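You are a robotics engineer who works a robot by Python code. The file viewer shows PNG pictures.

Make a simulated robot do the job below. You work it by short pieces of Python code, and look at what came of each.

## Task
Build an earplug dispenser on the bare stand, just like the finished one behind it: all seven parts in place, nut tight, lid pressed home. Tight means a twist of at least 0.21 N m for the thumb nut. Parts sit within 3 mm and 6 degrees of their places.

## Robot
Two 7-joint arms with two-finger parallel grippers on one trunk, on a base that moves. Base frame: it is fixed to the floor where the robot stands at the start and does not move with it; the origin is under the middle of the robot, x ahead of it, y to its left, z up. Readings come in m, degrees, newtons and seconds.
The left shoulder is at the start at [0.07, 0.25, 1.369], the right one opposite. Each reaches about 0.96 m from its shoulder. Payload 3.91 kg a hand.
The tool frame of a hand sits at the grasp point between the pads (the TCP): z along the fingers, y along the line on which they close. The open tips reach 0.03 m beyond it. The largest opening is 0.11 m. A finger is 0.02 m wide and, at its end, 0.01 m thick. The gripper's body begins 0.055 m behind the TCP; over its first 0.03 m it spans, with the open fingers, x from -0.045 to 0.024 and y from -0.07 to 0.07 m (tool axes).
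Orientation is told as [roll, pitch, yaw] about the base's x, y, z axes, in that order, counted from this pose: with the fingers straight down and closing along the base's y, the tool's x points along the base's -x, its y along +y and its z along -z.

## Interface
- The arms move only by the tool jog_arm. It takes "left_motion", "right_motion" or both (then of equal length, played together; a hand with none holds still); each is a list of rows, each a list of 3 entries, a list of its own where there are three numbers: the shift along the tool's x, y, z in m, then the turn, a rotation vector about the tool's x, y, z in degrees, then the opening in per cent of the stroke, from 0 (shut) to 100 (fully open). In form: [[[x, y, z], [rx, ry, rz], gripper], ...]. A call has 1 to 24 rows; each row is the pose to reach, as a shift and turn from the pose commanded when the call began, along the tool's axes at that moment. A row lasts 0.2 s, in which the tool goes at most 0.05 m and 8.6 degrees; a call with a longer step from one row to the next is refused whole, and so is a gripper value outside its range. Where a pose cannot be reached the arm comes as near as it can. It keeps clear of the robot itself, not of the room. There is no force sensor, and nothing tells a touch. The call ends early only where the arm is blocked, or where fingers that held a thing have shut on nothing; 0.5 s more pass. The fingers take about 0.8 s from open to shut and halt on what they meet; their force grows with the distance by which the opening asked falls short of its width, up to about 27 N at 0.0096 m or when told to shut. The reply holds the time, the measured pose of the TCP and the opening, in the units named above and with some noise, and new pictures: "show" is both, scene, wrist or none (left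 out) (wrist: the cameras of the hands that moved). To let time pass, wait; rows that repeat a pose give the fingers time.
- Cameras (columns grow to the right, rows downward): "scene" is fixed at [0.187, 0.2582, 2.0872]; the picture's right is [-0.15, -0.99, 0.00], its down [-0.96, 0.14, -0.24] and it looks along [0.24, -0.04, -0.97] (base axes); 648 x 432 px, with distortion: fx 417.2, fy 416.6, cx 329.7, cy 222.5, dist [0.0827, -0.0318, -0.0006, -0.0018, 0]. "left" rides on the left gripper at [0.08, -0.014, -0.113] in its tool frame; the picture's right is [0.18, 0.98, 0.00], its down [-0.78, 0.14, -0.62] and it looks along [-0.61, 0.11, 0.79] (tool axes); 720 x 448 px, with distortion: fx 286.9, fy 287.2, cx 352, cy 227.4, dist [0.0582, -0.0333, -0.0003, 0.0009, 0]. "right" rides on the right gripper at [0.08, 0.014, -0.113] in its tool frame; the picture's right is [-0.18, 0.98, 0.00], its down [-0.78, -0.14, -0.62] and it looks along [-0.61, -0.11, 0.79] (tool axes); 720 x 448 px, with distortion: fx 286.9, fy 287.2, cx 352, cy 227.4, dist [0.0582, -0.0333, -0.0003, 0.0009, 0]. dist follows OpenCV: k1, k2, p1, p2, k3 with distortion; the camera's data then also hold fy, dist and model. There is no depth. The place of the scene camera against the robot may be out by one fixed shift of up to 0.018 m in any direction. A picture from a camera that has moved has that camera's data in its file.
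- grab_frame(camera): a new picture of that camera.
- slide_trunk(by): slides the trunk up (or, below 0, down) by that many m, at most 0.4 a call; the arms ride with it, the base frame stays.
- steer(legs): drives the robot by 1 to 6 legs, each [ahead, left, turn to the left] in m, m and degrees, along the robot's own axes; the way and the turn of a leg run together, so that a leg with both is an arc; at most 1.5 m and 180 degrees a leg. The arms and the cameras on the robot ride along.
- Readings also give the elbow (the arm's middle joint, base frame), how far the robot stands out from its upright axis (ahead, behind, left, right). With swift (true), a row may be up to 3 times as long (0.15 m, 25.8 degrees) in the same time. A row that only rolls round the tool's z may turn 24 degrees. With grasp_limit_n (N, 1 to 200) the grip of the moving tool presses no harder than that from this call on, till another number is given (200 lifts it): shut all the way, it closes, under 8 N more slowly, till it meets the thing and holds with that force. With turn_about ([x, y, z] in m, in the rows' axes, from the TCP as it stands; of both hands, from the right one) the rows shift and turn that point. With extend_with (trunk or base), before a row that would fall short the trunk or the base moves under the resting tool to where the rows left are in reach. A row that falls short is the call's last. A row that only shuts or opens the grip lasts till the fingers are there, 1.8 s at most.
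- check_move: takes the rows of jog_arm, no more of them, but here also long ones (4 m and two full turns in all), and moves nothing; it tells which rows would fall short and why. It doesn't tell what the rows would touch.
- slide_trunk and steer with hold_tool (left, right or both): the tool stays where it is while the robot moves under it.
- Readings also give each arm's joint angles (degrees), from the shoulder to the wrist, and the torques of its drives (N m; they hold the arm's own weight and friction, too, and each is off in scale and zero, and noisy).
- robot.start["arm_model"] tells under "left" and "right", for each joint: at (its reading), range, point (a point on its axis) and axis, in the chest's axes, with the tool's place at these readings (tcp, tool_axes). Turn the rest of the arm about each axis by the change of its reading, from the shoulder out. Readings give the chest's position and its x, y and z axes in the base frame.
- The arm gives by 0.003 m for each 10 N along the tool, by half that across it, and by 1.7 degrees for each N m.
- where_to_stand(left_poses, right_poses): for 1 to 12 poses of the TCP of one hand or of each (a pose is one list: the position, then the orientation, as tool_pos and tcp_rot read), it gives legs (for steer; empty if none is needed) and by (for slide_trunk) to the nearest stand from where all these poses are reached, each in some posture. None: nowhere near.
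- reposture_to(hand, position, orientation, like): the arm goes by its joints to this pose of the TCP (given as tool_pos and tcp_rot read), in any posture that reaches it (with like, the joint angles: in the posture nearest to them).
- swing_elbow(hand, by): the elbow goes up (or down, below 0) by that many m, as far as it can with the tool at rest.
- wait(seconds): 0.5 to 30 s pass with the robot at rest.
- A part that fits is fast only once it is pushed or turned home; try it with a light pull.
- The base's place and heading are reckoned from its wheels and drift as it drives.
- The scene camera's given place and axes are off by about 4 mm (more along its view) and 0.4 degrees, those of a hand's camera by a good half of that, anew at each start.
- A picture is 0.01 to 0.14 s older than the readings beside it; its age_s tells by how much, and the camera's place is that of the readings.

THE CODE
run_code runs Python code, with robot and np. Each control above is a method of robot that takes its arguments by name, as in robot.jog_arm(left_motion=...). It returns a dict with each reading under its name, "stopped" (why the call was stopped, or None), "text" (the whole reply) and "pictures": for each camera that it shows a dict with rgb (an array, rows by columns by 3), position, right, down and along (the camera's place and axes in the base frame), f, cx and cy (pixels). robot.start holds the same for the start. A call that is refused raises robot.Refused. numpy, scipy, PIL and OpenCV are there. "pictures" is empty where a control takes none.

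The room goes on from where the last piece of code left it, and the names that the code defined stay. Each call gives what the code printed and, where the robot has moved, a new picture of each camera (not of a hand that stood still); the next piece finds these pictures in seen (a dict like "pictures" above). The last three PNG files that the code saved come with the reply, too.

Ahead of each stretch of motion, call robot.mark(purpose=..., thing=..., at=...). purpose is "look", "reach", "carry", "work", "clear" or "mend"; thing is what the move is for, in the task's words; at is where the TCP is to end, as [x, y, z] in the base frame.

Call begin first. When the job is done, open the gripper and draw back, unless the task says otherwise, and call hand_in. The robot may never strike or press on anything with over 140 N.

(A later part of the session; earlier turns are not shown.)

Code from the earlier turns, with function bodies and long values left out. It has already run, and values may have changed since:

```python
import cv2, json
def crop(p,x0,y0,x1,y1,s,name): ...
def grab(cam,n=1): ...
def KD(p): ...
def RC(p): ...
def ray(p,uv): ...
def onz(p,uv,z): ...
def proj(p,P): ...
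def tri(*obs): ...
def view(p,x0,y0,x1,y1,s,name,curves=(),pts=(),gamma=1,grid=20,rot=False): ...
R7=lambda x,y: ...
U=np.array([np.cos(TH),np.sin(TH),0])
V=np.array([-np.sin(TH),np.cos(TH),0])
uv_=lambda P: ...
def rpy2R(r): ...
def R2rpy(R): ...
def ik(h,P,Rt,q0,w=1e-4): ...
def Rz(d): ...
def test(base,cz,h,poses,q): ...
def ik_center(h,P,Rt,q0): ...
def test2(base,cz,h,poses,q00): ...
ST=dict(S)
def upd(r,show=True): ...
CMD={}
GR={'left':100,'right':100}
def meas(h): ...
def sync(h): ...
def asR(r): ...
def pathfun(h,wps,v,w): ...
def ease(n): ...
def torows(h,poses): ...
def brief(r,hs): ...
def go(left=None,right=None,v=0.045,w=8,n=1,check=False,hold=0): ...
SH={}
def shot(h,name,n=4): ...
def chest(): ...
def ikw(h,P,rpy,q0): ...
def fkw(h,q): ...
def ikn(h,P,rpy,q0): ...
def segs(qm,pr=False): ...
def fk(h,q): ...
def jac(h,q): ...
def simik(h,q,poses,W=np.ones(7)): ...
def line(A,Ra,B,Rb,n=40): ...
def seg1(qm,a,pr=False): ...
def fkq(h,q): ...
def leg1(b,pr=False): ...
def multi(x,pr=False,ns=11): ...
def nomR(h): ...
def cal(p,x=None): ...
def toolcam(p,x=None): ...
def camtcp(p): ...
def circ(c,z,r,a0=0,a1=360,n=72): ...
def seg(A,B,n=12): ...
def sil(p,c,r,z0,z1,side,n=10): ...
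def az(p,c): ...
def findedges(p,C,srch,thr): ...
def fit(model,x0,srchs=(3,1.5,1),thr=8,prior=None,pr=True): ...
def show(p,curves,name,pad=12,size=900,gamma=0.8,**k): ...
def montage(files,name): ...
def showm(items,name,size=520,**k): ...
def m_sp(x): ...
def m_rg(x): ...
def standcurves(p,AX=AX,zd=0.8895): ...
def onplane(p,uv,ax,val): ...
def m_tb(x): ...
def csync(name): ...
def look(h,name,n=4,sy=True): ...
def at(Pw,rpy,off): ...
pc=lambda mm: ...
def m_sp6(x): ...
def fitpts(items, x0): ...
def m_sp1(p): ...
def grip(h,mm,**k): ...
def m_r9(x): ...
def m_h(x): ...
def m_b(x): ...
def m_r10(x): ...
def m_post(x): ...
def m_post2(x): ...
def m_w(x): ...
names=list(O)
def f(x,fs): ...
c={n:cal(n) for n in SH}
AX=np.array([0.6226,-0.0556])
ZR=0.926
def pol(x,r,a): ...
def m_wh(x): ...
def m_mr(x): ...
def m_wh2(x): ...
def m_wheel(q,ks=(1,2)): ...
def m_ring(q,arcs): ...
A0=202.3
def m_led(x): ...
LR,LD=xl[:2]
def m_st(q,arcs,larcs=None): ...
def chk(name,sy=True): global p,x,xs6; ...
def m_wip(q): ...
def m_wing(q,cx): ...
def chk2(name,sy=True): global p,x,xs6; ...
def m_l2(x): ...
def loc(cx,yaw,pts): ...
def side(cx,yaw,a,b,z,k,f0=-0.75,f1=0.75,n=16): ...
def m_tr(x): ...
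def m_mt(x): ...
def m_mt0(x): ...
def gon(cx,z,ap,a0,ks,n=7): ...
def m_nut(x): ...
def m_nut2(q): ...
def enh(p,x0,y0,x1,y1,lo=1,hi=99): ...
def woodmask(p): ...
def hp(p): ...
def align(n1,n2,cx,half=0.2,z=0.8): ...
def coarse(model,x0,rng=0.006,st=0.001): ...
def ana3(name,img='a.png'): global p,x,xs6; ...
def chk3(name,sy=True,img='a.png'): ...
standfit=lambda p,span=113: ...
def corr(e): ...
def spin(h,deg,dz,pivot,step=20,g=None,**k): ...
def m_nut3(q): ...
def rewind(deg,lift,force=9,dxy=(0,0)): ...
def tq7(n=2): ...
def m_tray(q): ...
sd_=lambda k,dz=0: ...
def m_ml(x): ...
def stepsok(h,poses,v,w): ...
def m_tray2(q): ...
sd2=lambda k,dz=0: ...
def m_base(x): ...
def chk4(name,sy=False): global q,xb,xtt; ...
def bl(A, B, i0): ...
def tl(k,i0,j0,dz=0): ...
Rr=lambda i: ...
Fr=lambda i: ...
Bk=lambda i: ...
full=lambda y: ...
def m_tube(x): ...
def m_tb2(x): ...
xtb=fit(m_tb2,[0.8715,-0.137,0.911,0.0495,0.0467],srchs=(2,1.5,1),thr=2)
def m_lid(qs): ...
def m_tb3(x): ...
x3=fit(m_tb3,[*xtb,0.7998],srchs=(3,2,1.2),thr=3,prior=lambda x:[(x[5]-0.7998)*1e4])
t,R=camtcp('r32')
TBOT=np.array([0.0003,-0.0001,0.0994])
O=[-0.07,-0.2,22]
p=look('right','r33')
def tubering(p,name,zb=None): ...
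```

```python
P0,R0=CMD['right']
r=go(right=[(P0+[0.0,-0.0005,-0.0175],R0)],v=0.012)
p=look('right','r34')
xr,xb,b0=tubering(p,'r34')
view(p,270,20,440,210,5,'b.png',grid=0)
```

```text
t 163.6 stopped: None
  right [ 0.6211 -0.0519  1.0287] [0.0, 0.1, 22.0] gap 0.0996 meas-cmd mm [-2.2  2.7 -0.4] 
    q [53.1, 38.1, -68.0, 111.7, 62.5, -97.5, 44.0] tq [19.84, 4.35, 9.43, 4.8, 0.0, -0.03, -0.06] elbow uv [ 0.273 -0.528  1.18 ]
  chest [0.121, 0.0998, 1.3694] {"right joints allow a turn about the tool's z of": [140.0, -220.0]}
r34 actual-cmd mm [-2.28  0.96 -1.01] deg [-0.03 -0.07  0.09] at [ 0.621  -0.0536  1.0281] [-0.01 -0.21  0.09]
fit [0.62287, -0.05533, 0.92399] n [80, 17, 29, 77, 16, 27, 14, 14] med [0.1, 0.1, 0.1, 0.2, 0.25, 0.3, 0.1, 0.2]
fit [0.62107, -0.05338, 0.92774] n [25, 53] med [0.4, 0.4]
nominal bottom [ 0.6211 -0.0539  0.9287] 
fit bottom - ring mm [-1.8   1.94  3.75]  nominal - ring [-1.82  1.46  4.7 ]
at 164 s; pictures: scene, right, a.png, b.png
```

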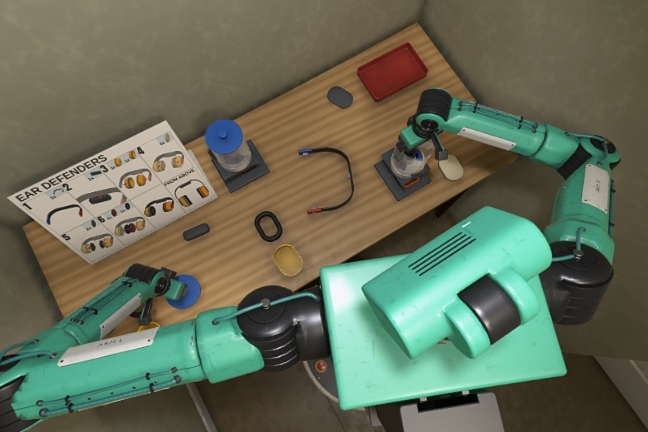

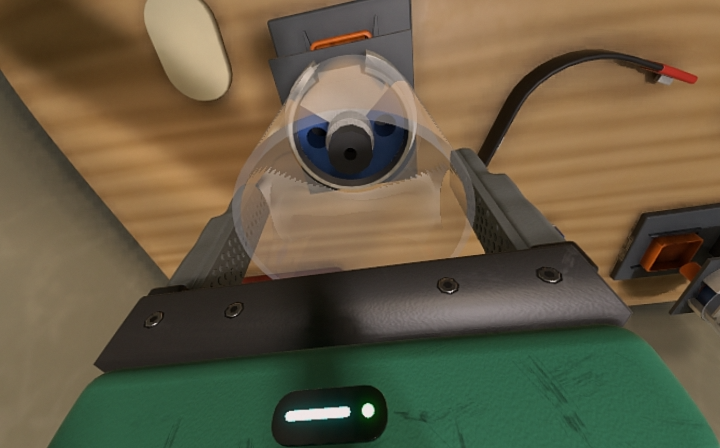

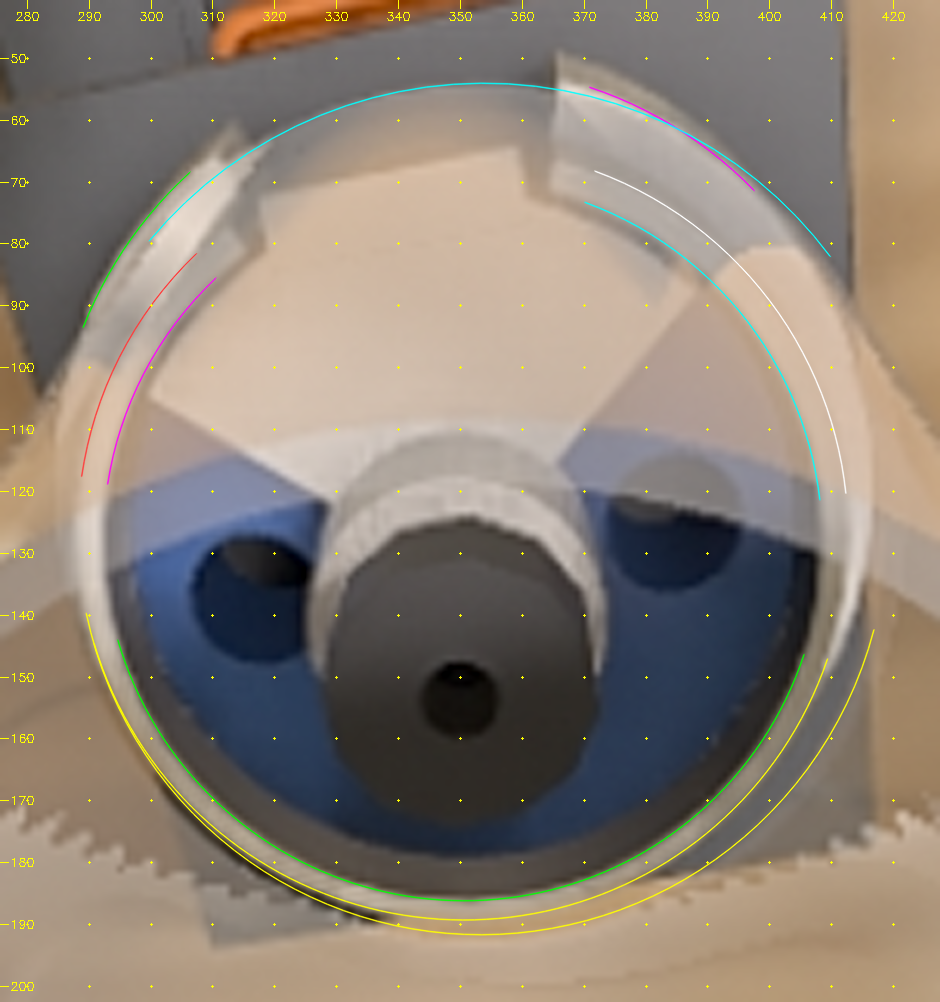

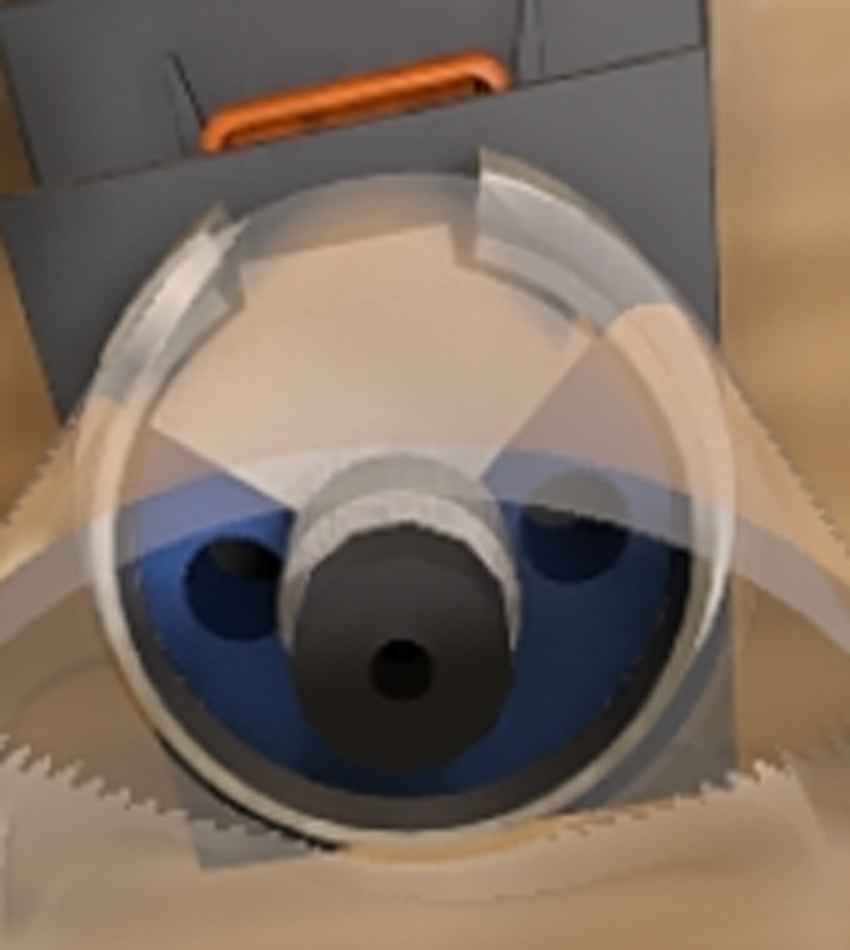

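```python
print(CMD['right'][0],R2rpy(CMD['right'][1]))
t,R=camtcp('r33'); TBOT=R.T@(np.array([0.62338,-0.05454,0.94723])-t); print(TBOT)
t,R=camtcp('r34'); e=(t+R@TBOT-xr)[:2]+[0.0003,0.0001]; print(e)
P0,R0=CMD['right']
if abs(R2rpy(R0)[2]-22)<0.5:
    r=go(right=[(P0+corr(e)+[0,0,-0.0005],R0)],v=0.012)
    p=look('right','r35')
    xr,xb,b0=tubering(p,'r35')
    view(p,270,20,440,210,5,'b.png',grid=0)
```

```text
[ 0.621  -0.0536  1.0281] [-0.007  -0.2072  0.0901]
[ 0.0002 -0.0004  0.0994]
[-0.0013  0.0013]
at 164 s; pictures: none, as the robot has not moved
```

```python
import types
used={}
for k,f in list(globals().items()):
    if isinstance(f,types.FunctionType) and f.__globals__ is globals():
        def names(co):
            s=set(co.co_names)
            for k2 in co.co_consts:
                if isinstance(k2,types.CodeType): s|=names(k2)
            return s
        for n_ in names(f.__code__):
            if n_ in ('R0','P0','L','O','t','R','e','s','r','q','Q','uv','k','f','qs','ml','xl','x3','xr','xb','b0','fs','i','pl'): used.setdefault(n_,[]).append(k)
print(used)
```

```text
{'R0': ['rpy2R', 'R2rpy'], 'q': ['m_l2', 'm_mt', 'm_mt0', 'm_base', 'chk4'], 'pl': ['m_lid', 'ml', 'ml1'], 'xb': ['chk4'], 'x3': ['tubering']}
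at 164 s; pictures: none, as the robot has not moved
```

```python
R0=np.diag([-1.,1,-1])
Pc,Rc=CMD['right']; print(Pc,R2rpy(Rc),R2rpy(CMD['left'][1]))
if abs(R2rpy(Rc)[2]-22)<0.5:
    r=go(right=[(Pc+corr(e)+[0,0,-0.0005],Rc)],v=0.012)
    p=look('right','r35')
    xr,xb_,b0=tubering(p,'r35')
    view(p,270,20,440,210,5,'b.png',grid=0)
```

```text
[ 0.621  -0.0536  1.0281] [-0.0634 -0.1245 22.0373] [ -0.2173   0.3041 -28.2205]
t 164.0 stopped: None
  right [ 0.6238 -0.0544  1.0275] [0.0, 0.1, 22.0] gap 0.0996 meas-cmd mm [ 2.1 -0.1 -0.1] 
    q [53.1, 38.2, -68.0, 111.6, 62.5, -97.4, 43.9] tq [20.45, 4.27, 9.94, 5.06, 0.16, -0.09, -0.08] elbow uv [ 0.273 -0.528  1.18 ]
  chest [0.121, 0.0999, 1.3694] {"right joints allow a turn about the tool's z of": [140.0, -220.0]}
r35 actual-cmd mm [-0.7  -0.09  0.7 ] deg [-0.03  0.06 -0.07] at [ 0.621  -0.0544  1.0283] [-0.07 -0.06 21.97]
fit [0.62209, -0.05529, 0.92473] n [80, 17, 29, 76, 16, 24, 14, 13] med [0.09, 0.1, 0.09, 0.21, 0.15, 0.35, 0.1, 0.09]
fit [0.62105, -0.05489, 0.92893] n [22, 49] med [0.18, 0.12]
nominal bottom [ 0.6211 -0.0549  0.9289] 
fit bottom - ring mm [-1.04  0.4   4.2 ]  nominal - ring [-0.97  0.35  4.2 ]
at 164 s; pictures: scene, a.png, b.png
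```

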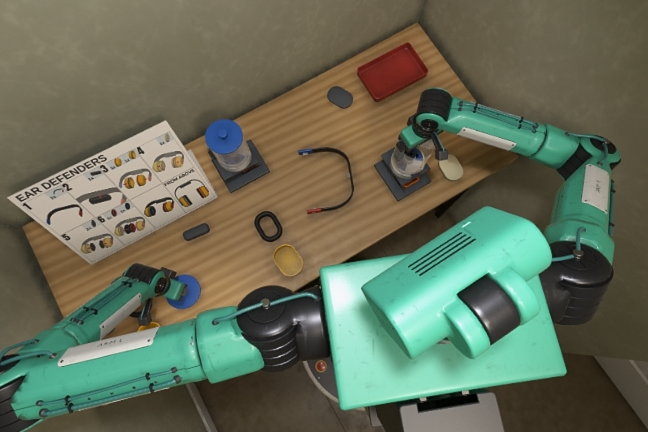

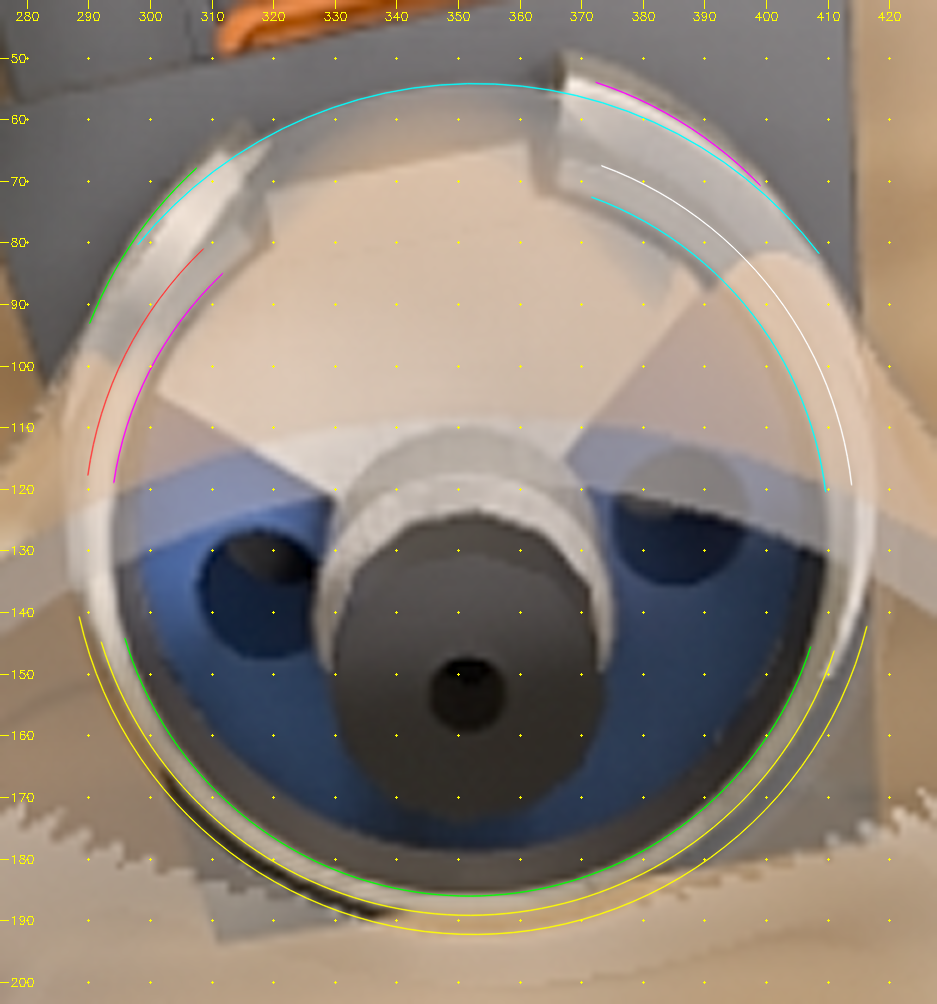

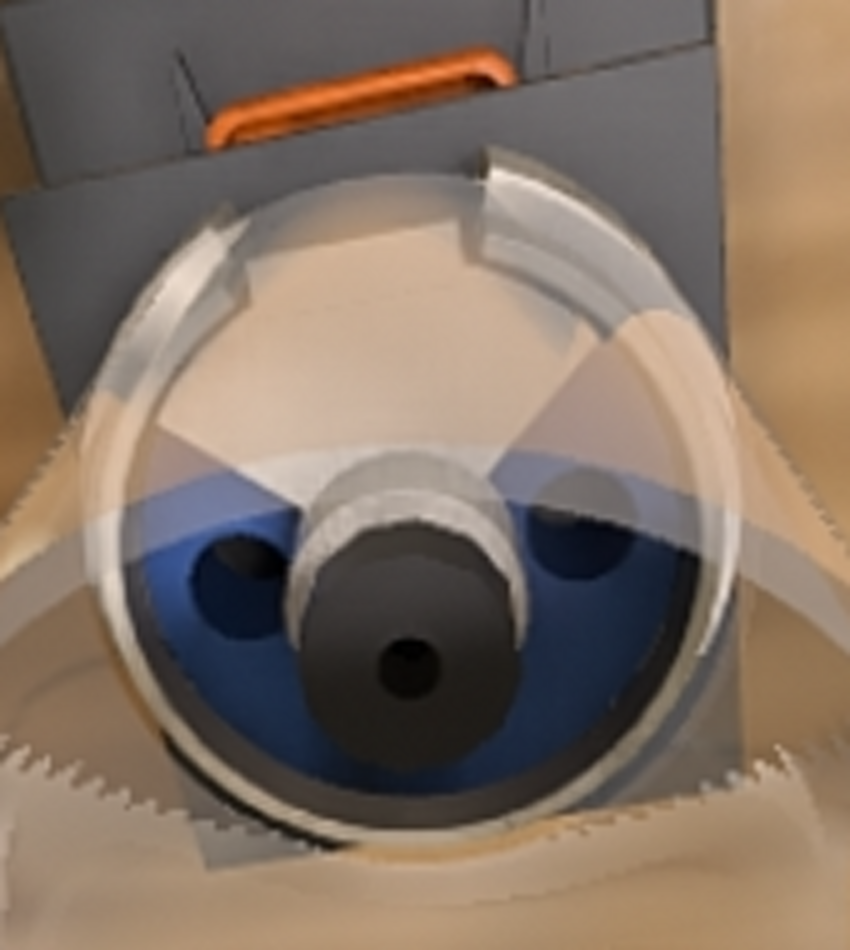

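```python
Pc,Rc=CMD['right']
r=go(right=[(Pc+[0.0005,-0.0003,-0.002],Rc),(Pc+[0.0008,-0.0005,-0.009],Rc)],v=0.004)
p=look('right','r36',sy=False)
xr,xb_,b0=tubering(p,'r36')
view(p,270,20,440,210,5,'b.png',grid=0)
```

```text
t 165.1 stopped: None
  right [ 0.6232 -0.0547  1.0204] [0.0, 0.0, 22.0] gap 0.0996 meas-cmd mm [1.4 0.2 1.1] 
    q [52.4, 38.2, -68.3, 111.0, 61.7, -96.6, 43.4] tq [20.11, 4.47, 9.63, 5.22, -0.01, -0.05, -0.06] elbow uv [ 0.271 -0.525  1.176]
  chest [0.121, 0.0999, 1.3694] {"right joints allow a turn about the tool's z of": [140.0, -220.0]}
r36 actual-cmd mm [1.05 0.12 1.67] deg [ 0.07 -0.03  0.06] at [ 0.6229 -0.0548  1.021 ] [-0.02 -0.11 22.02]
fit [0.62323, -0.05503, 0.92594] n [80, 18, 28, 75, 18, 21, 14, 14] med [0.1, 0.1, 0.09, 0.21, 0.15, 0.21, 0.2, 0.11]
fit [0.623, -0.05519, 0.92165] n [17, 23] med [0.2, 0.26]
nominal bottom [ 0.623  -0.0552  0.9216] 
fit bottom - ring mm [-0.23 -0.17 -4.3 ]  nominal - ring [-0.2  -0.18 -4.35]
at 165 s; pictures: scene, right, a.png, b.png
```

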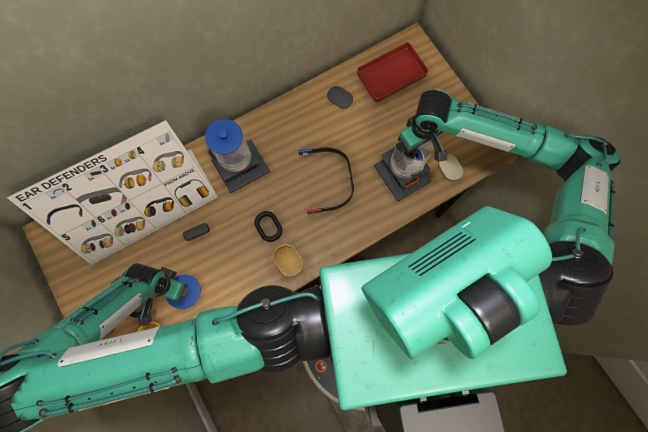

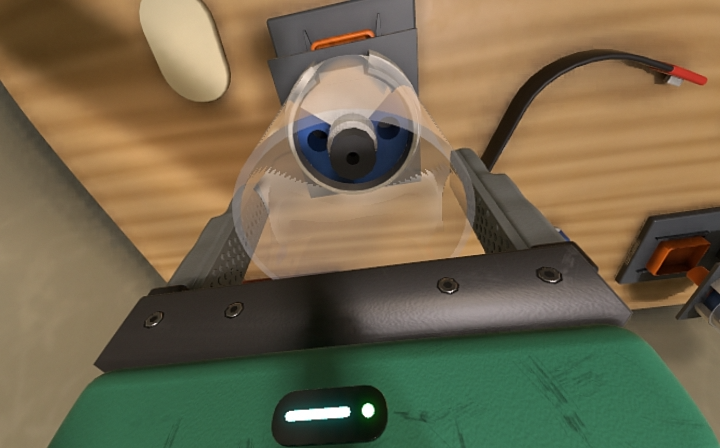

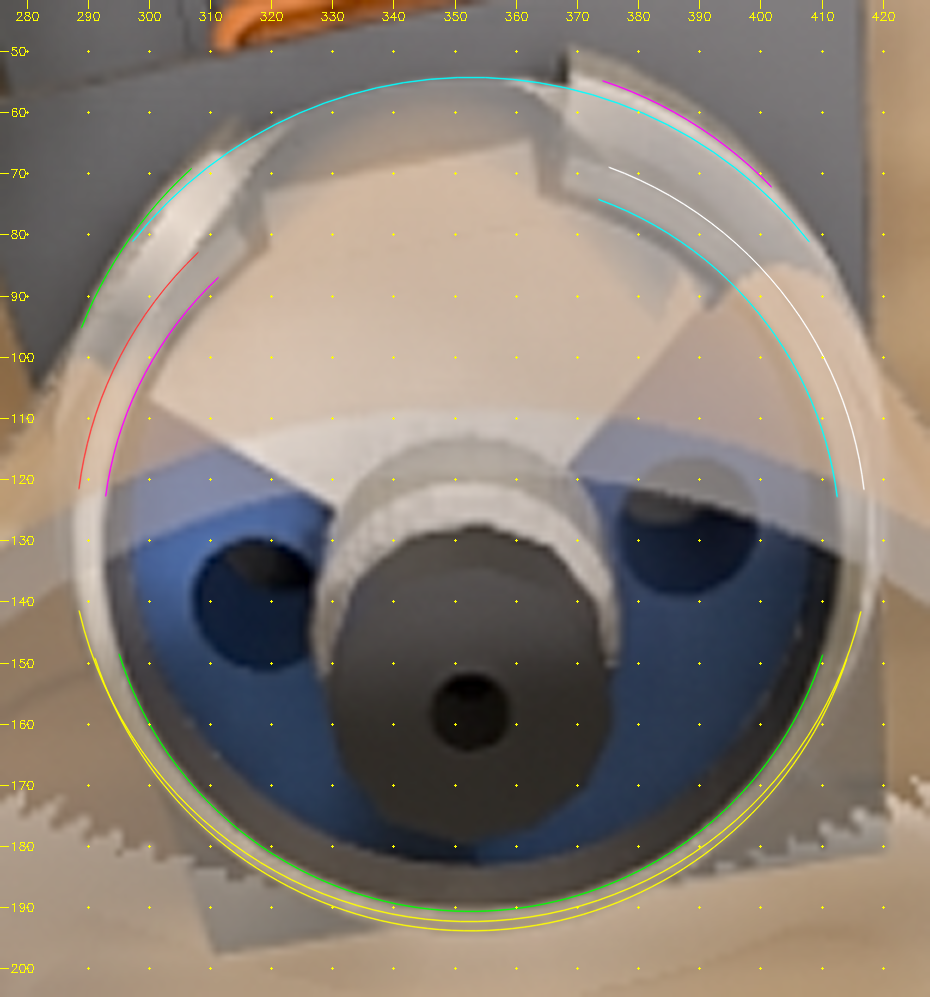

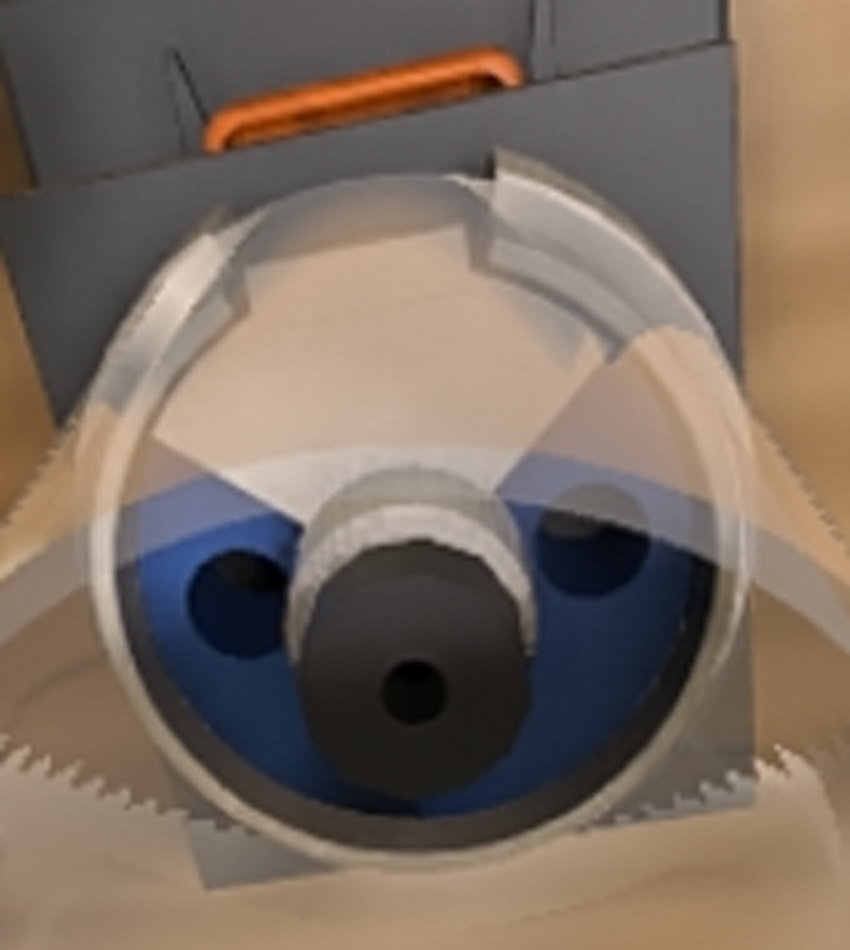

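```python
Pc,Rc=CMD['right']
r=go(right=[(Pc+[0.0001,0.0001,-0.0128],Rc)],v=0.005)
p=look('right','r37',sy=False)
xr,xb_,b0=tubering(p,'r37')
view(p,220,20,500,290,4,'b.png',grid=0)
def m_top(x):
    a=az(p,x); return [(p,circ(x,x[2],x3[3],a-100,a+100,80)),(p,circ(x,x[2],x3[4],a-100,a+100,80))]
t,R=camtcp('r37'); xt=fit(m_top,t+R@np.array([-0.0001,-0.0002,-0.0101]),srchs=(2.5,1.5,1),thr=3); print('top in tool',R.T@(xt-t),'top-ring',(xt-xr)*1000)
```

```text
t 166.1 stopped: None
  right [ 0.6228 -0.0551  1.0108] [0.1, 0.0, 22.0] gap 0.0996 meas-cmd mm [ 0.9 -0.3  4.3] 
    q [51.7, 38.1, -68.6, 110.2, 60.9, -95.6, 42.9] tq [15.16, 3.45, 6.2, 4.01, 0.5, -0.36, 0.07] elbow uv [ 0.268 -0.525  1.174]
  chest [0.1209, 0.1009, 1.3696] {"right joints allow a turn about the tool's z of": [140.0, -220.0]}
r37 actual-cmd mm [ 2.09 -1.14  4.11] deg [ 0.2  -0.11  0.05] at [ 0.624  -0.0559  1.0106] [ 0.08 -0.23 22.02]
fit [0.62448, -0.05599, 0.92463] n [80, 18, 28, 68, 17, 25, 14, 14] med [0.09, 0.05, 0.1, 0.19, 0.11, 0.1, 0.1, 0.15]
fit [0.62404, -0.0555, 0.91126] n [29, 14] med [0.25, 0.74]
nominal bottom [ 0.6243 -0.0561  0.9112] 
fit bottom - ring mm [ -0.44   0.49 -13.37]  nominal - ring [ -0.18  -0.15 -13.39]
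fit [0.62431, -0.05605, 1.02078] n [71, 69] med [0.12, 0.12]
top in tool [-0.0002 -0.0002 -0.0102] top-ring [-0.1654 -0.0607 96.1538]
at 166 s; pictures: scene, right, a.png, b.png
```

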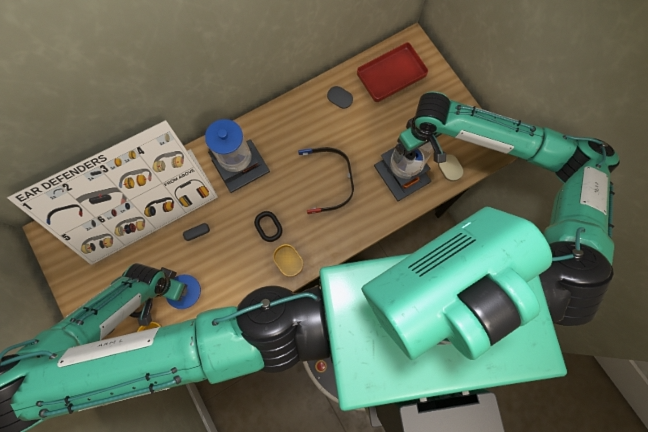

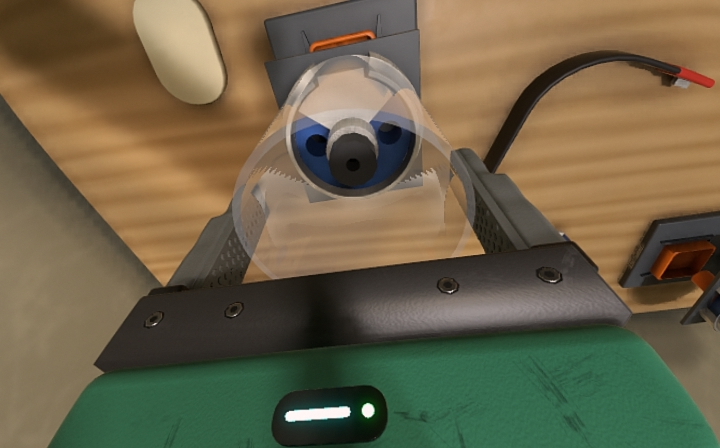

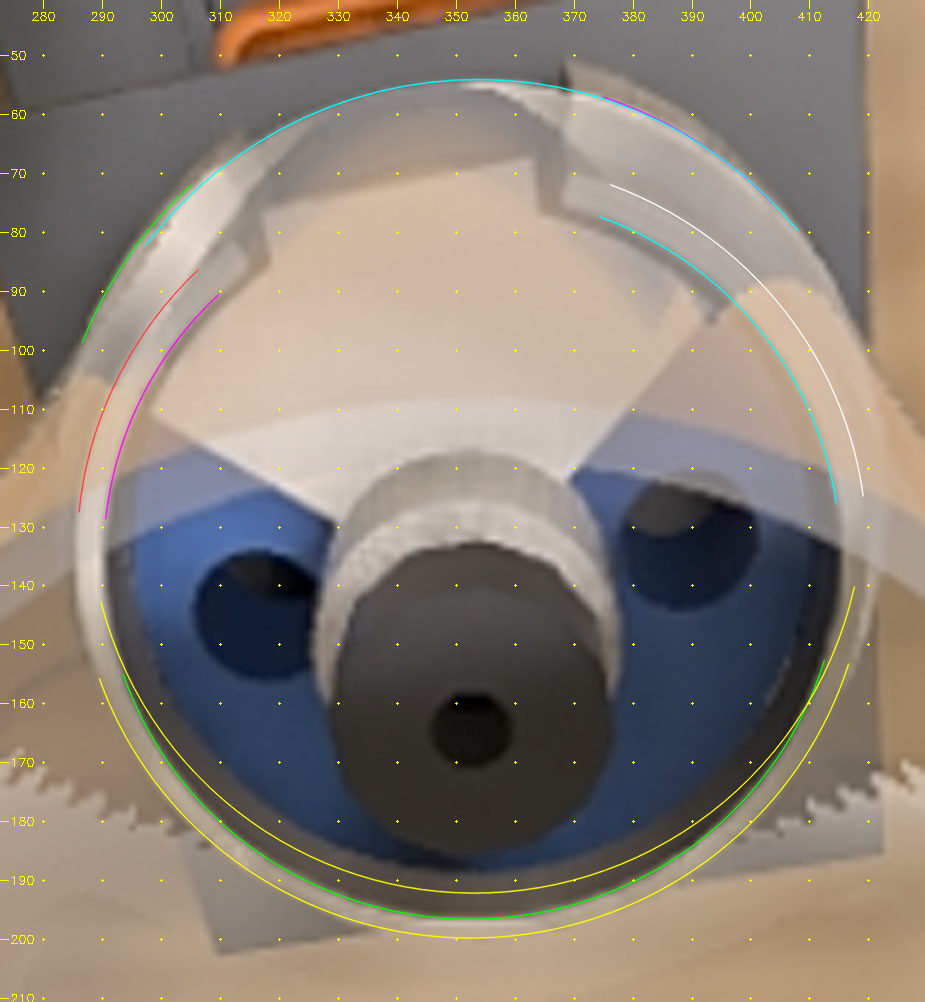

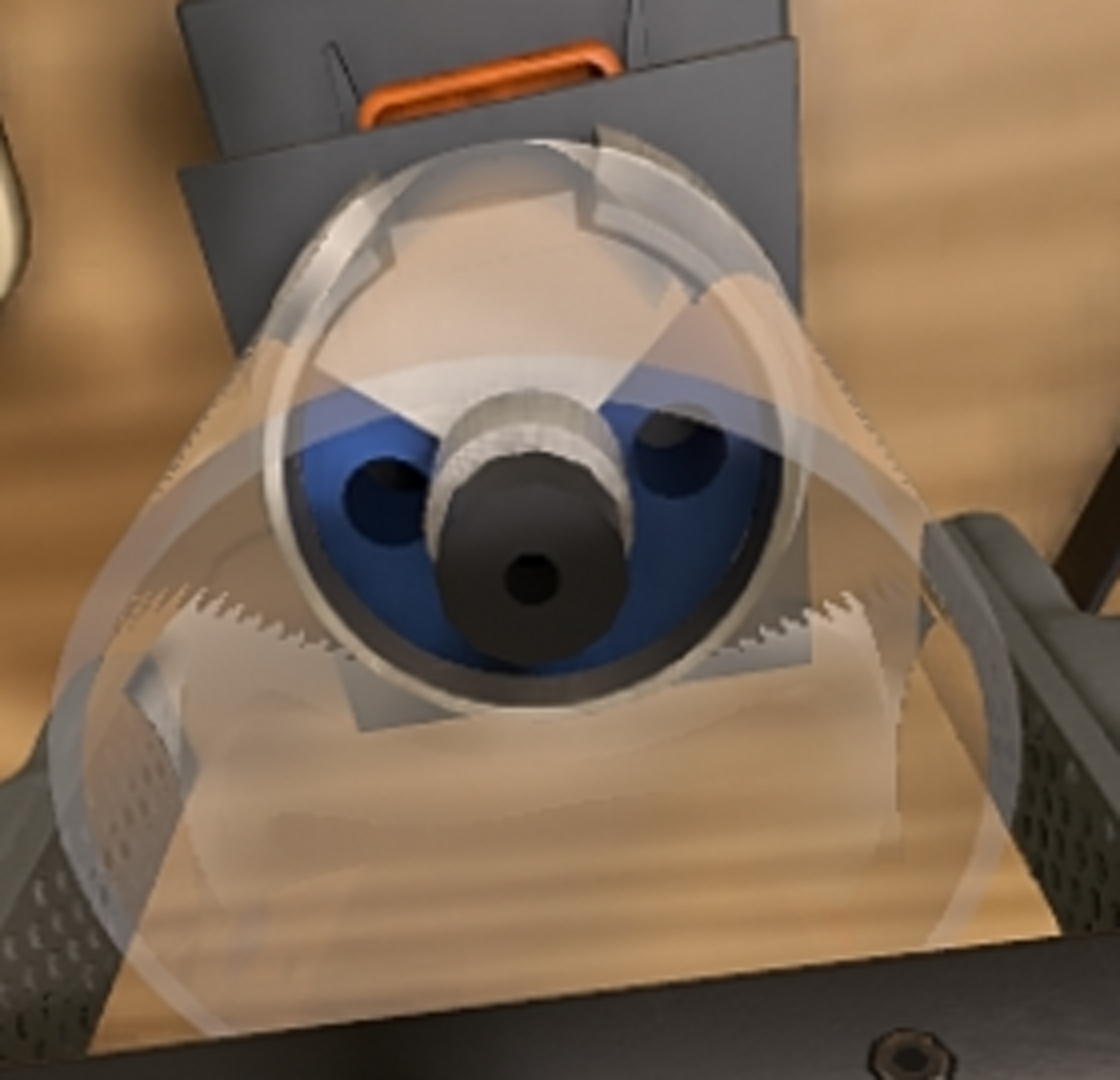

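```python
print(U,V,uv_(np.r_[AX,0]))
for k in c:
    if k[0]=='r' and k in SH:
        t,R=camtcp(k); print(k,t.round(3),R2rpy(R).round(0),uv_(t).round(3))
print(ST['left_joint angles'],ST['right_joint angles'])
```

```text
[0.9245 0.3811 0.    ] [-0.3811  0.9245  0.    ] [ 0.5544 -0.2887  0.    ]
r2 [ 0.576 -0.292  1.089] [-0.  0. 12.] [ 0.422 -0.489  1.089]
r3 [ 0.806 -0.167  1.061] [ 44.   7. 102.] [ 0.681 -0.461  1.061]
r4 [ 0.859 -0.062  1.   ] [-1. 58. 96.] [ 0.771 -0.385  1.   ]
r5 [ 0.73  -0.159  1.002] [  0. -50.  22.] [ 0.615 -0.425  1.002]
r0 [ 0.214 -0.534  1.111] [0. 0. 0.] [-0.006 -0.575  1.111]
r1 [ 0.33  -0.435  1.11 ] [-0.  0. -0.] [ 0.14  -0.528  1.11 ]
r6 [ 0.822 -0.196  0.91 ] [1. 9. 1.] [ 0.686 -0.495  0.91 ]
r7 [ 0.818 -0.205  0.89 ] [  0.  10. -74.] [ 0.679 -0.501  0.89 ]
r7b [ 0.818 -0.205  0.89 ] [  0.  10. -74.] [ 0.679 -0.501  0.89 ]
r8 [ 0.816 -0.204  0.861] [ -0.  10. -88.] [ 0.677 -0.5    0.861]
r9 [ 0.605 -0.059  0.971] [-0. 10. 22.] [ 0.537 -0.285  0.971]
r10 [ 0.609 -0.063  0.952] [ 0. 10. 22.] [ 0.539 -0.29   0.952]
r11 [ 0.605 -0.063  0.941] [ 0. 10. 22.] [ 0.536 -0.289  0.941]
r12 [ 0.608 -0.061  0.922] [-0. 10. 22.] [ 0.539 -0.288  0.922]
r13 [ 0.611 -0.061  0.986] [-0. 10. 22.] [ 0.542 -0.289  0.986]
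r14 [ 0.818 -0.278  0.885] [ 0. -0. 45.] [ 0.651 -0.569  0.885]
r15 [ 0.815 -0.286  0.854] [ 0.  0. 45.] [ 0.644 -0.575  0.854]
r16 [ 0.821 -0.283  0.837] [-0. -0. 45.] [ 0.651 -0.575  0.837]
r17 [ 0.62  -0.057  0.986] [ -0.  -0. -84.] [ 0.552 -0.289  0.986]
r18 [ 0.625 -0.059  0.975] [  0.  -0. -85.] [ 0.555 -0.293  0.975]
r19 [ 0.622 -0.057  0.969] [  0.  -0. -84.] [ 0.554 -0.29   0.969]
r20 [ 0.623 -0.058  0.965] [  0.  -0. -84.] [ 0.554 -0.291  0.965]
r21 [ 0.624 -0.058  0.957] [  0.   0. -84.] [ 0.554 -0.291  0.957]
r22 [ 0.622 -0.059  1.002] [  0.  -0. -84.] [ 0.553 -0.291  1.002]
r23 [ 0.598 -0.333  0.87 ] [  1. -40.  15.] [ 0.426 -0.536  0.87 ]
r24 [ 0.619 -0.329  0.834] [  0. -40.  15.] [ 0.447 -0.54   0.834]
r25 [ 0.619 -0.328  0.834] [ -0. -40.  16.] [ 0.447 -0.539  0.834]
r26 [ 0.523 -0.092  0.855] [ -0. -40.  23.] [ 0.449 -0.285  0.855]
r27 [ 0.564 -0.078  0.848] [  0. -40.  22.] [ 0.492 -0.288  0.848]
r28 [ 0.574 -0.076  0.848] [  0. -40.  23.] [ 0.501 -0.289  0.848]
r29 [ 0.526 -0.094  0.874] [ -0. -40.  22.] [ 0.45  -0.288  0.874]
r30 [ 0.873 -0.139  0.965] [ 0.  0. 22.] [ 0.754 -0.461  0.965]
r31 [ 0.873 -0.137  0.899] [-0. -0. 22.] [ 0.755 -0.459  0.899]
r32 [ 0.875 -0.137  0.899] [-0. -0. 22.] [ 0.756 -0.46   0.899]
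r33 [ 0.623 -0.054  1.047] [-0. -0. 22.] [ 0.556 -0.288  1.047]
r34 [ 0.621 -0.054  1.028] [-0. -0. 22.] [ 0.554 -0.286  1.028]
r35 [ 0.621 -0.054  1.028] [-0. -0. 22.] [ 0.553 -0.287  1.028]
r36 [ 0.623 -0.055  1.021] [-0. -0. 22.] [ 0.555 -0.288  1.021]
r37 [ 0.624 -0.056  1.011] [ 0. -0. 22.] [ 0.556 -0.29   1.011]
[56.7, 97.1, -114.9, 111.2, 65.5, -35.8, -2.4] [51.7, 38.1, -68.6, 110.2, 60.9, -95.6, 42.9]
at 166 s; pictures: none, as the robot has not moved
```

```python
maskR=np.zeros((448,720),np.uint8)
cv2.fillPoly(maskR,[np.array([(95,365),(125,310),(140,290),(205,215),(232,187),(260,200),(240,280),(515,252),(460,185),(462,147),(483,147),(590,240),(642,308),(625,328),(720,440),(720,448),(45,448)])],1)
maskR=cv2.dilate(maskR,np.ones((9,9),np.uint8))
def fakecam(ref,P_,R_):
    t_,Rr=camtcp(ref); d=dict(c[ref]); M_=R_@Rr.T
    d['position']=P_+M_@(np.array(d['position'])-t_)
    for k_ in ('right','down','along'): d[k_]=M_@np.array(d[k_])
    return d
res=[]
C_=np.vstack([circ(AX,1.021,0.0505,n=24),circ(AX,1.005,0.0505,n=24)])
for u_ in np.arange(0.42,0.66,0.02):
  for v_ in (-0.47,-0.49,-0.51):
    for z_ in (1.06,):
      for yw in (22,35,45,60):
        for pt in (0,-10,-20,-30):
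            P_=U*u_+V*v_+[0,0,z_]; R_=rpy2R([0,pt,yw]); d=fakecam('r37',P_,R_)
            Q_=(C_-d['position'])@RC(d).T
            if Q_[:,2].min()<0.05 or np.abs(Q_[:,0]/Q_[:,2]).max()>1.3: continue
            w_=proj(d,C_)
            if w_[:,0].min()<5 or w_[:,0].max()>712 or w_[:,1].max()>440 or w_[:,1].min()<5: continue
            if maskR[w_[:,1].astype(int),w_[:,0].astype(int)].mean()>0.05: continue
            dd=np.r_[AX,1.021]-d['position']
            res.append((round(u_,2),v_,z_,yw,pt,np.linalg.norm(dd).round(3),np.degrees(np.arcsin(-dd[2]/np.linalg.norm(dd))).round(0),w_.mean(0).round(0)))
for x_ in res: print(x_)
```

```text
at 166 s; pictures: none, as the robot has not moved
```

```python
res=[]
for u_ in np.arange(0.34,0.72,0.02):
  for v_ in (-0.43,-0.45,-0.47,-0.49,-0.51):
    for z_ in (1.06,):
      for yw in (22,35,45,60,75):
        for pt in (0,-10,-20,-30,-40):
            P_=U*u_+V*v_+[0,0,z_]; R_=rpy2R([0,pt,yw]); d=fakecam('r37',P_,R_)
            if np.linalg.norm(P_[:2]-AX)<0.19: continue
            Q_=(C_-d['position'])@RC(d).T
            if Q_[:,2].min()<0.05 or np.abs(Q_[:,0]/Q_[:,2]).max()>1.45: continue
            w_=proj(d,C_); ok=(w_[:,0]>3)&(w_[:,0]<716)&(w_[:,1]>3)&(w_[:,1]<444)
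            vis=(1-maskR[w_[ok,1].astype(int),w_[ok,0].astype(int)]).sum()/len(C_)
            dd=np.r_[AX,1.021]-d['position']
            if vis>0.7: res.append((round(u_,2),v_,z_,yw,pt,round(vis,2),np.linalg.norm(dd).round(3),np.degrees(np.arcsin(-dd[2]/np.linalg.norm(dd))).round(0),w_.mean(0).round(0)))
print(len(res))
res.sort(key=lambda x_:(-x_[4],-x_[5]))
q0=np.radians(ST['right_joint angles'])
print(fkw('right',q0)[0], fkw('right',np.array(ST['right_joint angles']))[0])
for x_ in res[:40]: print(*x_)
```

```text
171
[ 0.2162 -0.1614  0.4105] [ 0.6203 -0.0542  1.0134]
0.44 -0.45 1.06 60 -30 0.96 0.326 17.0 [426. 238.]
0.42 -0.43 1.06 60 -30 0.92 0.327 17.0 [400. 242.]
0.48 -0.47 1.06 75 -30 0.92 0.325 17.0 [419. 239.]
0.42 -0.43 1.06 75 -30 0.88 0.329 17.0 [355. 249.]
0.44 -0.45 1.06 75 -30 0.88 0.331 16.0 [380. 246.]
0.46 -0.47 1.06 75 -30 0.88 0.335 16.0 [404. 244.]
0.48 -0.49 1.06 75 -30 0.88 0.342 16.0 [429. 242.]
0.4 -0.43 1.06 45 -30 0.85 0.335 16.0 [438. 239.]
0.4 -0.43 1.06 75 -30 0.83 0.343 16.0 [343. 253.]
0.42 -0.45 1.06 60 -30 0.83 0.34 16.0 [414. 244.]
0.42 -0.45 1.06 75 -30 0.83 0.343 16.0 [367. 251.]
0.42 -0.51 1.06 22 -30 0.83 0.341 16.0 [633. 189.]
0.44 -0.47 1.06 75 -30 0.83 0.346 16.0 [391. 249.]
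0.46 -0.49 1.06 75 -30 0.83 0.351 15.0 [415. 247.]
0.6 -0.51 1.06 60 -30 0.83 0.305 18.0 [637. 171.]
0.4 -0.43 1.06 60 -30 0.81 0.341 16.0 [390. 248.]
0.42 -0.47 1.06 60 -30 0.81 0.353 15.0 [427. 245.]
0.44 -0.47 1.06 60 -30 0.81 0.34 16.0 [439. 240.]
0.46 -0.47 1.06 22 -30 0.81 0.288 19.0 [613. 171.]
0.48 -0.47 1.06 22 -30 0.81 0.273 20.0 [632. 155.]
0.5 -0.51 1.06 35 -30 0.81 0.307 18.0 [637. 172.]
0.54 -0.51 1.06 45 -30 0.81 0.301 18.0 [632. 171.]
0.66 -0.51 1.06 75 -30 0.81 0.323 17.0 [646. 176.]
0.38 -0.43 1.06 45 -30 0.79 0.352 15.0 [429. 245.]
0.44 -0.49 1.06 22 -30 0.79 0.314 17.0 [624. 181.]
0.46 -0.49 1.06 22 -30 0.79 0.3 18.0 [642. 167.]
0.5 -0.49 1.06 35 -30 0.79 0.292 19.0 [613. 173.]
0.52 -0.49 1.06 35 -30 0.79 0.28 19.0 [638. 157.]
0.6 -0.49 1.06 60 -30 0.79 0.286 19.0 [626. 165.]
0.38 -0.43 1.06 60 -30 0.77 0.357 15.0 [380. 253.]
0.38 -0.43 1.06 75 -30 0.77 0.357 15.0 [332. 258.]
0.4 -0.45 1.06 60 -30 0.77 0.354 15.0 [403. 249.]
0.4 -0.45 1.06 75 -30 0.77 0.356 15.0 [355. 256.]
0.42 -0.43 1.06 45 -30 0.77 0.319 17.0 [447. 232.]
0.42 -0.49 1.06 60 -30 0.77 0.367 15.0 [440. 247.]
0.44 -0.51 1.06 22 -30 0.77 0.327 17.0 [650. 177.]
0.48 -0.51 1.06 75 -30 0.77 0.359 15.0 [438. 245.]
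0.56 -0.49 1.06 45 -30 0.77 0.276 20.0 [642. 152.]
0.66 -0.47 1.06 75 -30 0.77 0.285 19.0 [643. 157.]
0.66 -0.49 1.06 75 -30 0.77 0.304 18.0 [644. 168.]
at 166 s; pictures: none, as the robot has not moved
```

```python
Pc,Rc=CMD['right']
def trial(u_,v_,z_,yw,pt):
    P_=U*u_+V*v_+[0,0,z_]
    wps=[(np.r_[Pc[:2],1.055],Rc),(np.r_[Pc[:2]*0.85+P_[:2]*0.15,1.082],Rc),(np.r_[Pc[:2]*0.5+P_[:2]*0.5,1.085],[0,pt*0.45,22+(yw-22)*0.45]),(P_,[0,pt,yw])]
    f_,L_=pathfun('right',wps,0.045,8)
    qs_=simik('right',ST['right_joint angles'],[f_(s_)[:2] for s_ in np.linspace(0,1,40)])
    pts=np.array([fkw('right',q_)[2] for q_ in qs_])
    print((u_,v_,z_,yw,pt),'q',qs_[-1].round(0),'min v per joint',(pts@V).min(0).round(3),'end',[uv_(x_).round(2).tolist() for x_ in pts[-1][[3,5]]])
    return wps
for a_ in [(0.54,-0.51,1.07,45,-30),(0.56,-0.49,1.07,45,-30),(0.52,-0.49,1.07,35,-30),(0.6,-0.49,1.07,60,-30),(0.48,-0.47,1.07,22,-30),(0.66,-0.47,1.07,75,-30),(0.7,-0.47,1.07,22,0),(0.42,-0.43,1.07,22,-30)]: trial(*a_)
print([uv_(x_).round(3) for x_ in fkw('right',ST['right_joint angles'])[2]])
```

```text
(0.54, -0.51, 1.07, 45, -30) q [ 48.  70. -60. 106.  82. -55. -14.] min v per joint [-0.139 -0.209 -0.325 -0.597 -0.594 -0.546 -0.536] end [[0.09, -0.6, 1.28], [0.45, -0.55, 1.23]]
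(0.56, -0.49, 1.07, 45, -30) q [ 50.  66. -60. 106.  79. -57. -11.] min v per joint [-0.139 -0.209 -0.324 -0.594 -0.585 -0.526 -0.516] end [[0.11, -0.59, 1.26], [0.47, -0.53, 1.23]]
(0.52, -0.49, 1.07, 35, -30) q [ 46.  72. -60. 114.  71. -54.   5.] min v per joint [-0.139 -0.209 -0.324 -0.596 -0.582 -0.511 -0.505] end [[0.07, -0.6, 1.28], [0.43, -0.51, 1.23]]
(0.6, -0.49, 1.07, 60, -30) q [ 54.  59. -61.  95.  88. -63. -32.] min v per joint [-0.139 -0.209 -0.323 -0.588 -0.588 -0.548 -0.531] end [[0.16, -0.59, 1.25], [0.52, -0.55, 1.23]]
(0.48, -0.47, 1.07, 22, -30) q [ 41.  77. -59. 124.  58. -54.  29.] min v per joint [-0.139 -0.209 -0.324 -0.595 -0.567 -0.469 -0.469] end [[0.04, -0.6, 1.3], [0.38, -0.47, 1.23]]
(0.66, -0.47, 1.07, 75, -30) q [ 59.  48. -62.  82.  92. -71. -50.] min v per joint [-0.139 -0.209 -0.319 -0.571 -0.573 -0.545 -0.524] end [[0.23, -0.57, 1.24], [0.6, -0.55, 1.23]]
(0.7, -0.47, 1.07, 22, 0) q [ 67.  33. -66.  71.  68. -94.  11.] min v per joint [-0.139 -0.209 -0.309 -0.536 -0.516 -0.47  -0.47 ] end [[0.33, -0.52, 1.24], [0.7, -0.47, 1.26]]
(0.42, -0.43, 1.07, 22, -30) q [ 37.  84. -61. 135.  50. -52.  39.] min v per joint [-0.139 -0.209 -0.324 -0.595 -0.551 -0.429 -0.429] end [[0.01, -0.59, 1.33], [0.33, -0.43, 1.23]]
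[array([ 0.144, -0.139,  1.37 ]), array([ 0.115, -0.209,  1.37 ]), array([ 0.155, -0.305,  1.312]), array([ 0.268, -0.523,  1.175]), array([ 0.367, -0.456,  1.178]), array([ 0.552, -0.287,  1.203]), array([ 0.552, -0.286,  1.148])]
at 166 s; pictures: none, as the robot has not moved
```

```python
wps=trial(0.71,-0.49,1.08,22,0)
robot.mark(purpose='clear',thing='clear tube',at=wps[-1][0].round(4).tolist())
r=grip('right',110); print(GR)
if ST['right_finger_gap']>0.107:
    Pc,Rc=CMD['right']
    r=go(right=[(np.r_[Pc[:2],1.035],Rc),(np.r_[Pc[:2],1.062],Rc),(wps[1][0]+[0,0,0.003],Rc),(wps[2][0],Rc),(wps[3][0],Rc)],v=0.04)
    p=look('right','r38')
    view(p,0,0,720,448,2,'a.png',grid=0)
```

```text
(0.71, -0.49, 1.08, 22, 0) q [ 69.  32. -66.  67.  69. -94.   8.] min v per joint [-0.139 -0.209 -0.309 -0.537 -0.521 -0.49  -0.49 ] end [[0.34, -0.52, 1.25], [0.71, -0.49, 1.27]]
t 166.7 stopped: None
  right [ 0.6229 -0.0541  1.0063] [0.1, 0.1, 22.0] gap 0.1098 meas-cmd mm [ 1.   0.7 -0.2] 
    q [51.4, 38.1, -68.9, 110.2, 60.6, -95.4, 43.0] tq [19.48, 3.88, 9.51, 4.94, 0.0, -0.11, 0.0] elbow uv [ 0.269 -0.523  1.172]
  chest [0.121, 0.1, 1.3691] {"right joints allow a turn about the tool's z of": [140.0, -220.0]}
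{'left': 40.0, 'right': 99.99999999999999}
t 169.1 stopped: None
  right [ 0.8439 -0.1829  1.0808] [0.1, 0.1, 21.9] gap 0.1098 meas-cmd mm [ 0.7 -0.4  0.8] 
    q [67.6, 32.6, -63.2, 68.1, 67.4, -95.4, 7.8] tq [27.13, 4.52, 8.99, 4.08, -0.02, -0.01, -0.09] elbow uv [ 0.342 -0.517  1.246]
  chest [0.1228, 0.0999, 1.3687] {"right joints allow a turn about the tool's z of": [170.0, -180.0]}
r38 actual-cmd mm [ 0.47 -0.14  1.43] deg [0.19 0.16 0.  ] at [ 0.8436 -0.1826  1.0814] [ 0.17  0.02 21.97]
at 169 s; pictures: scene, right, a.png
```

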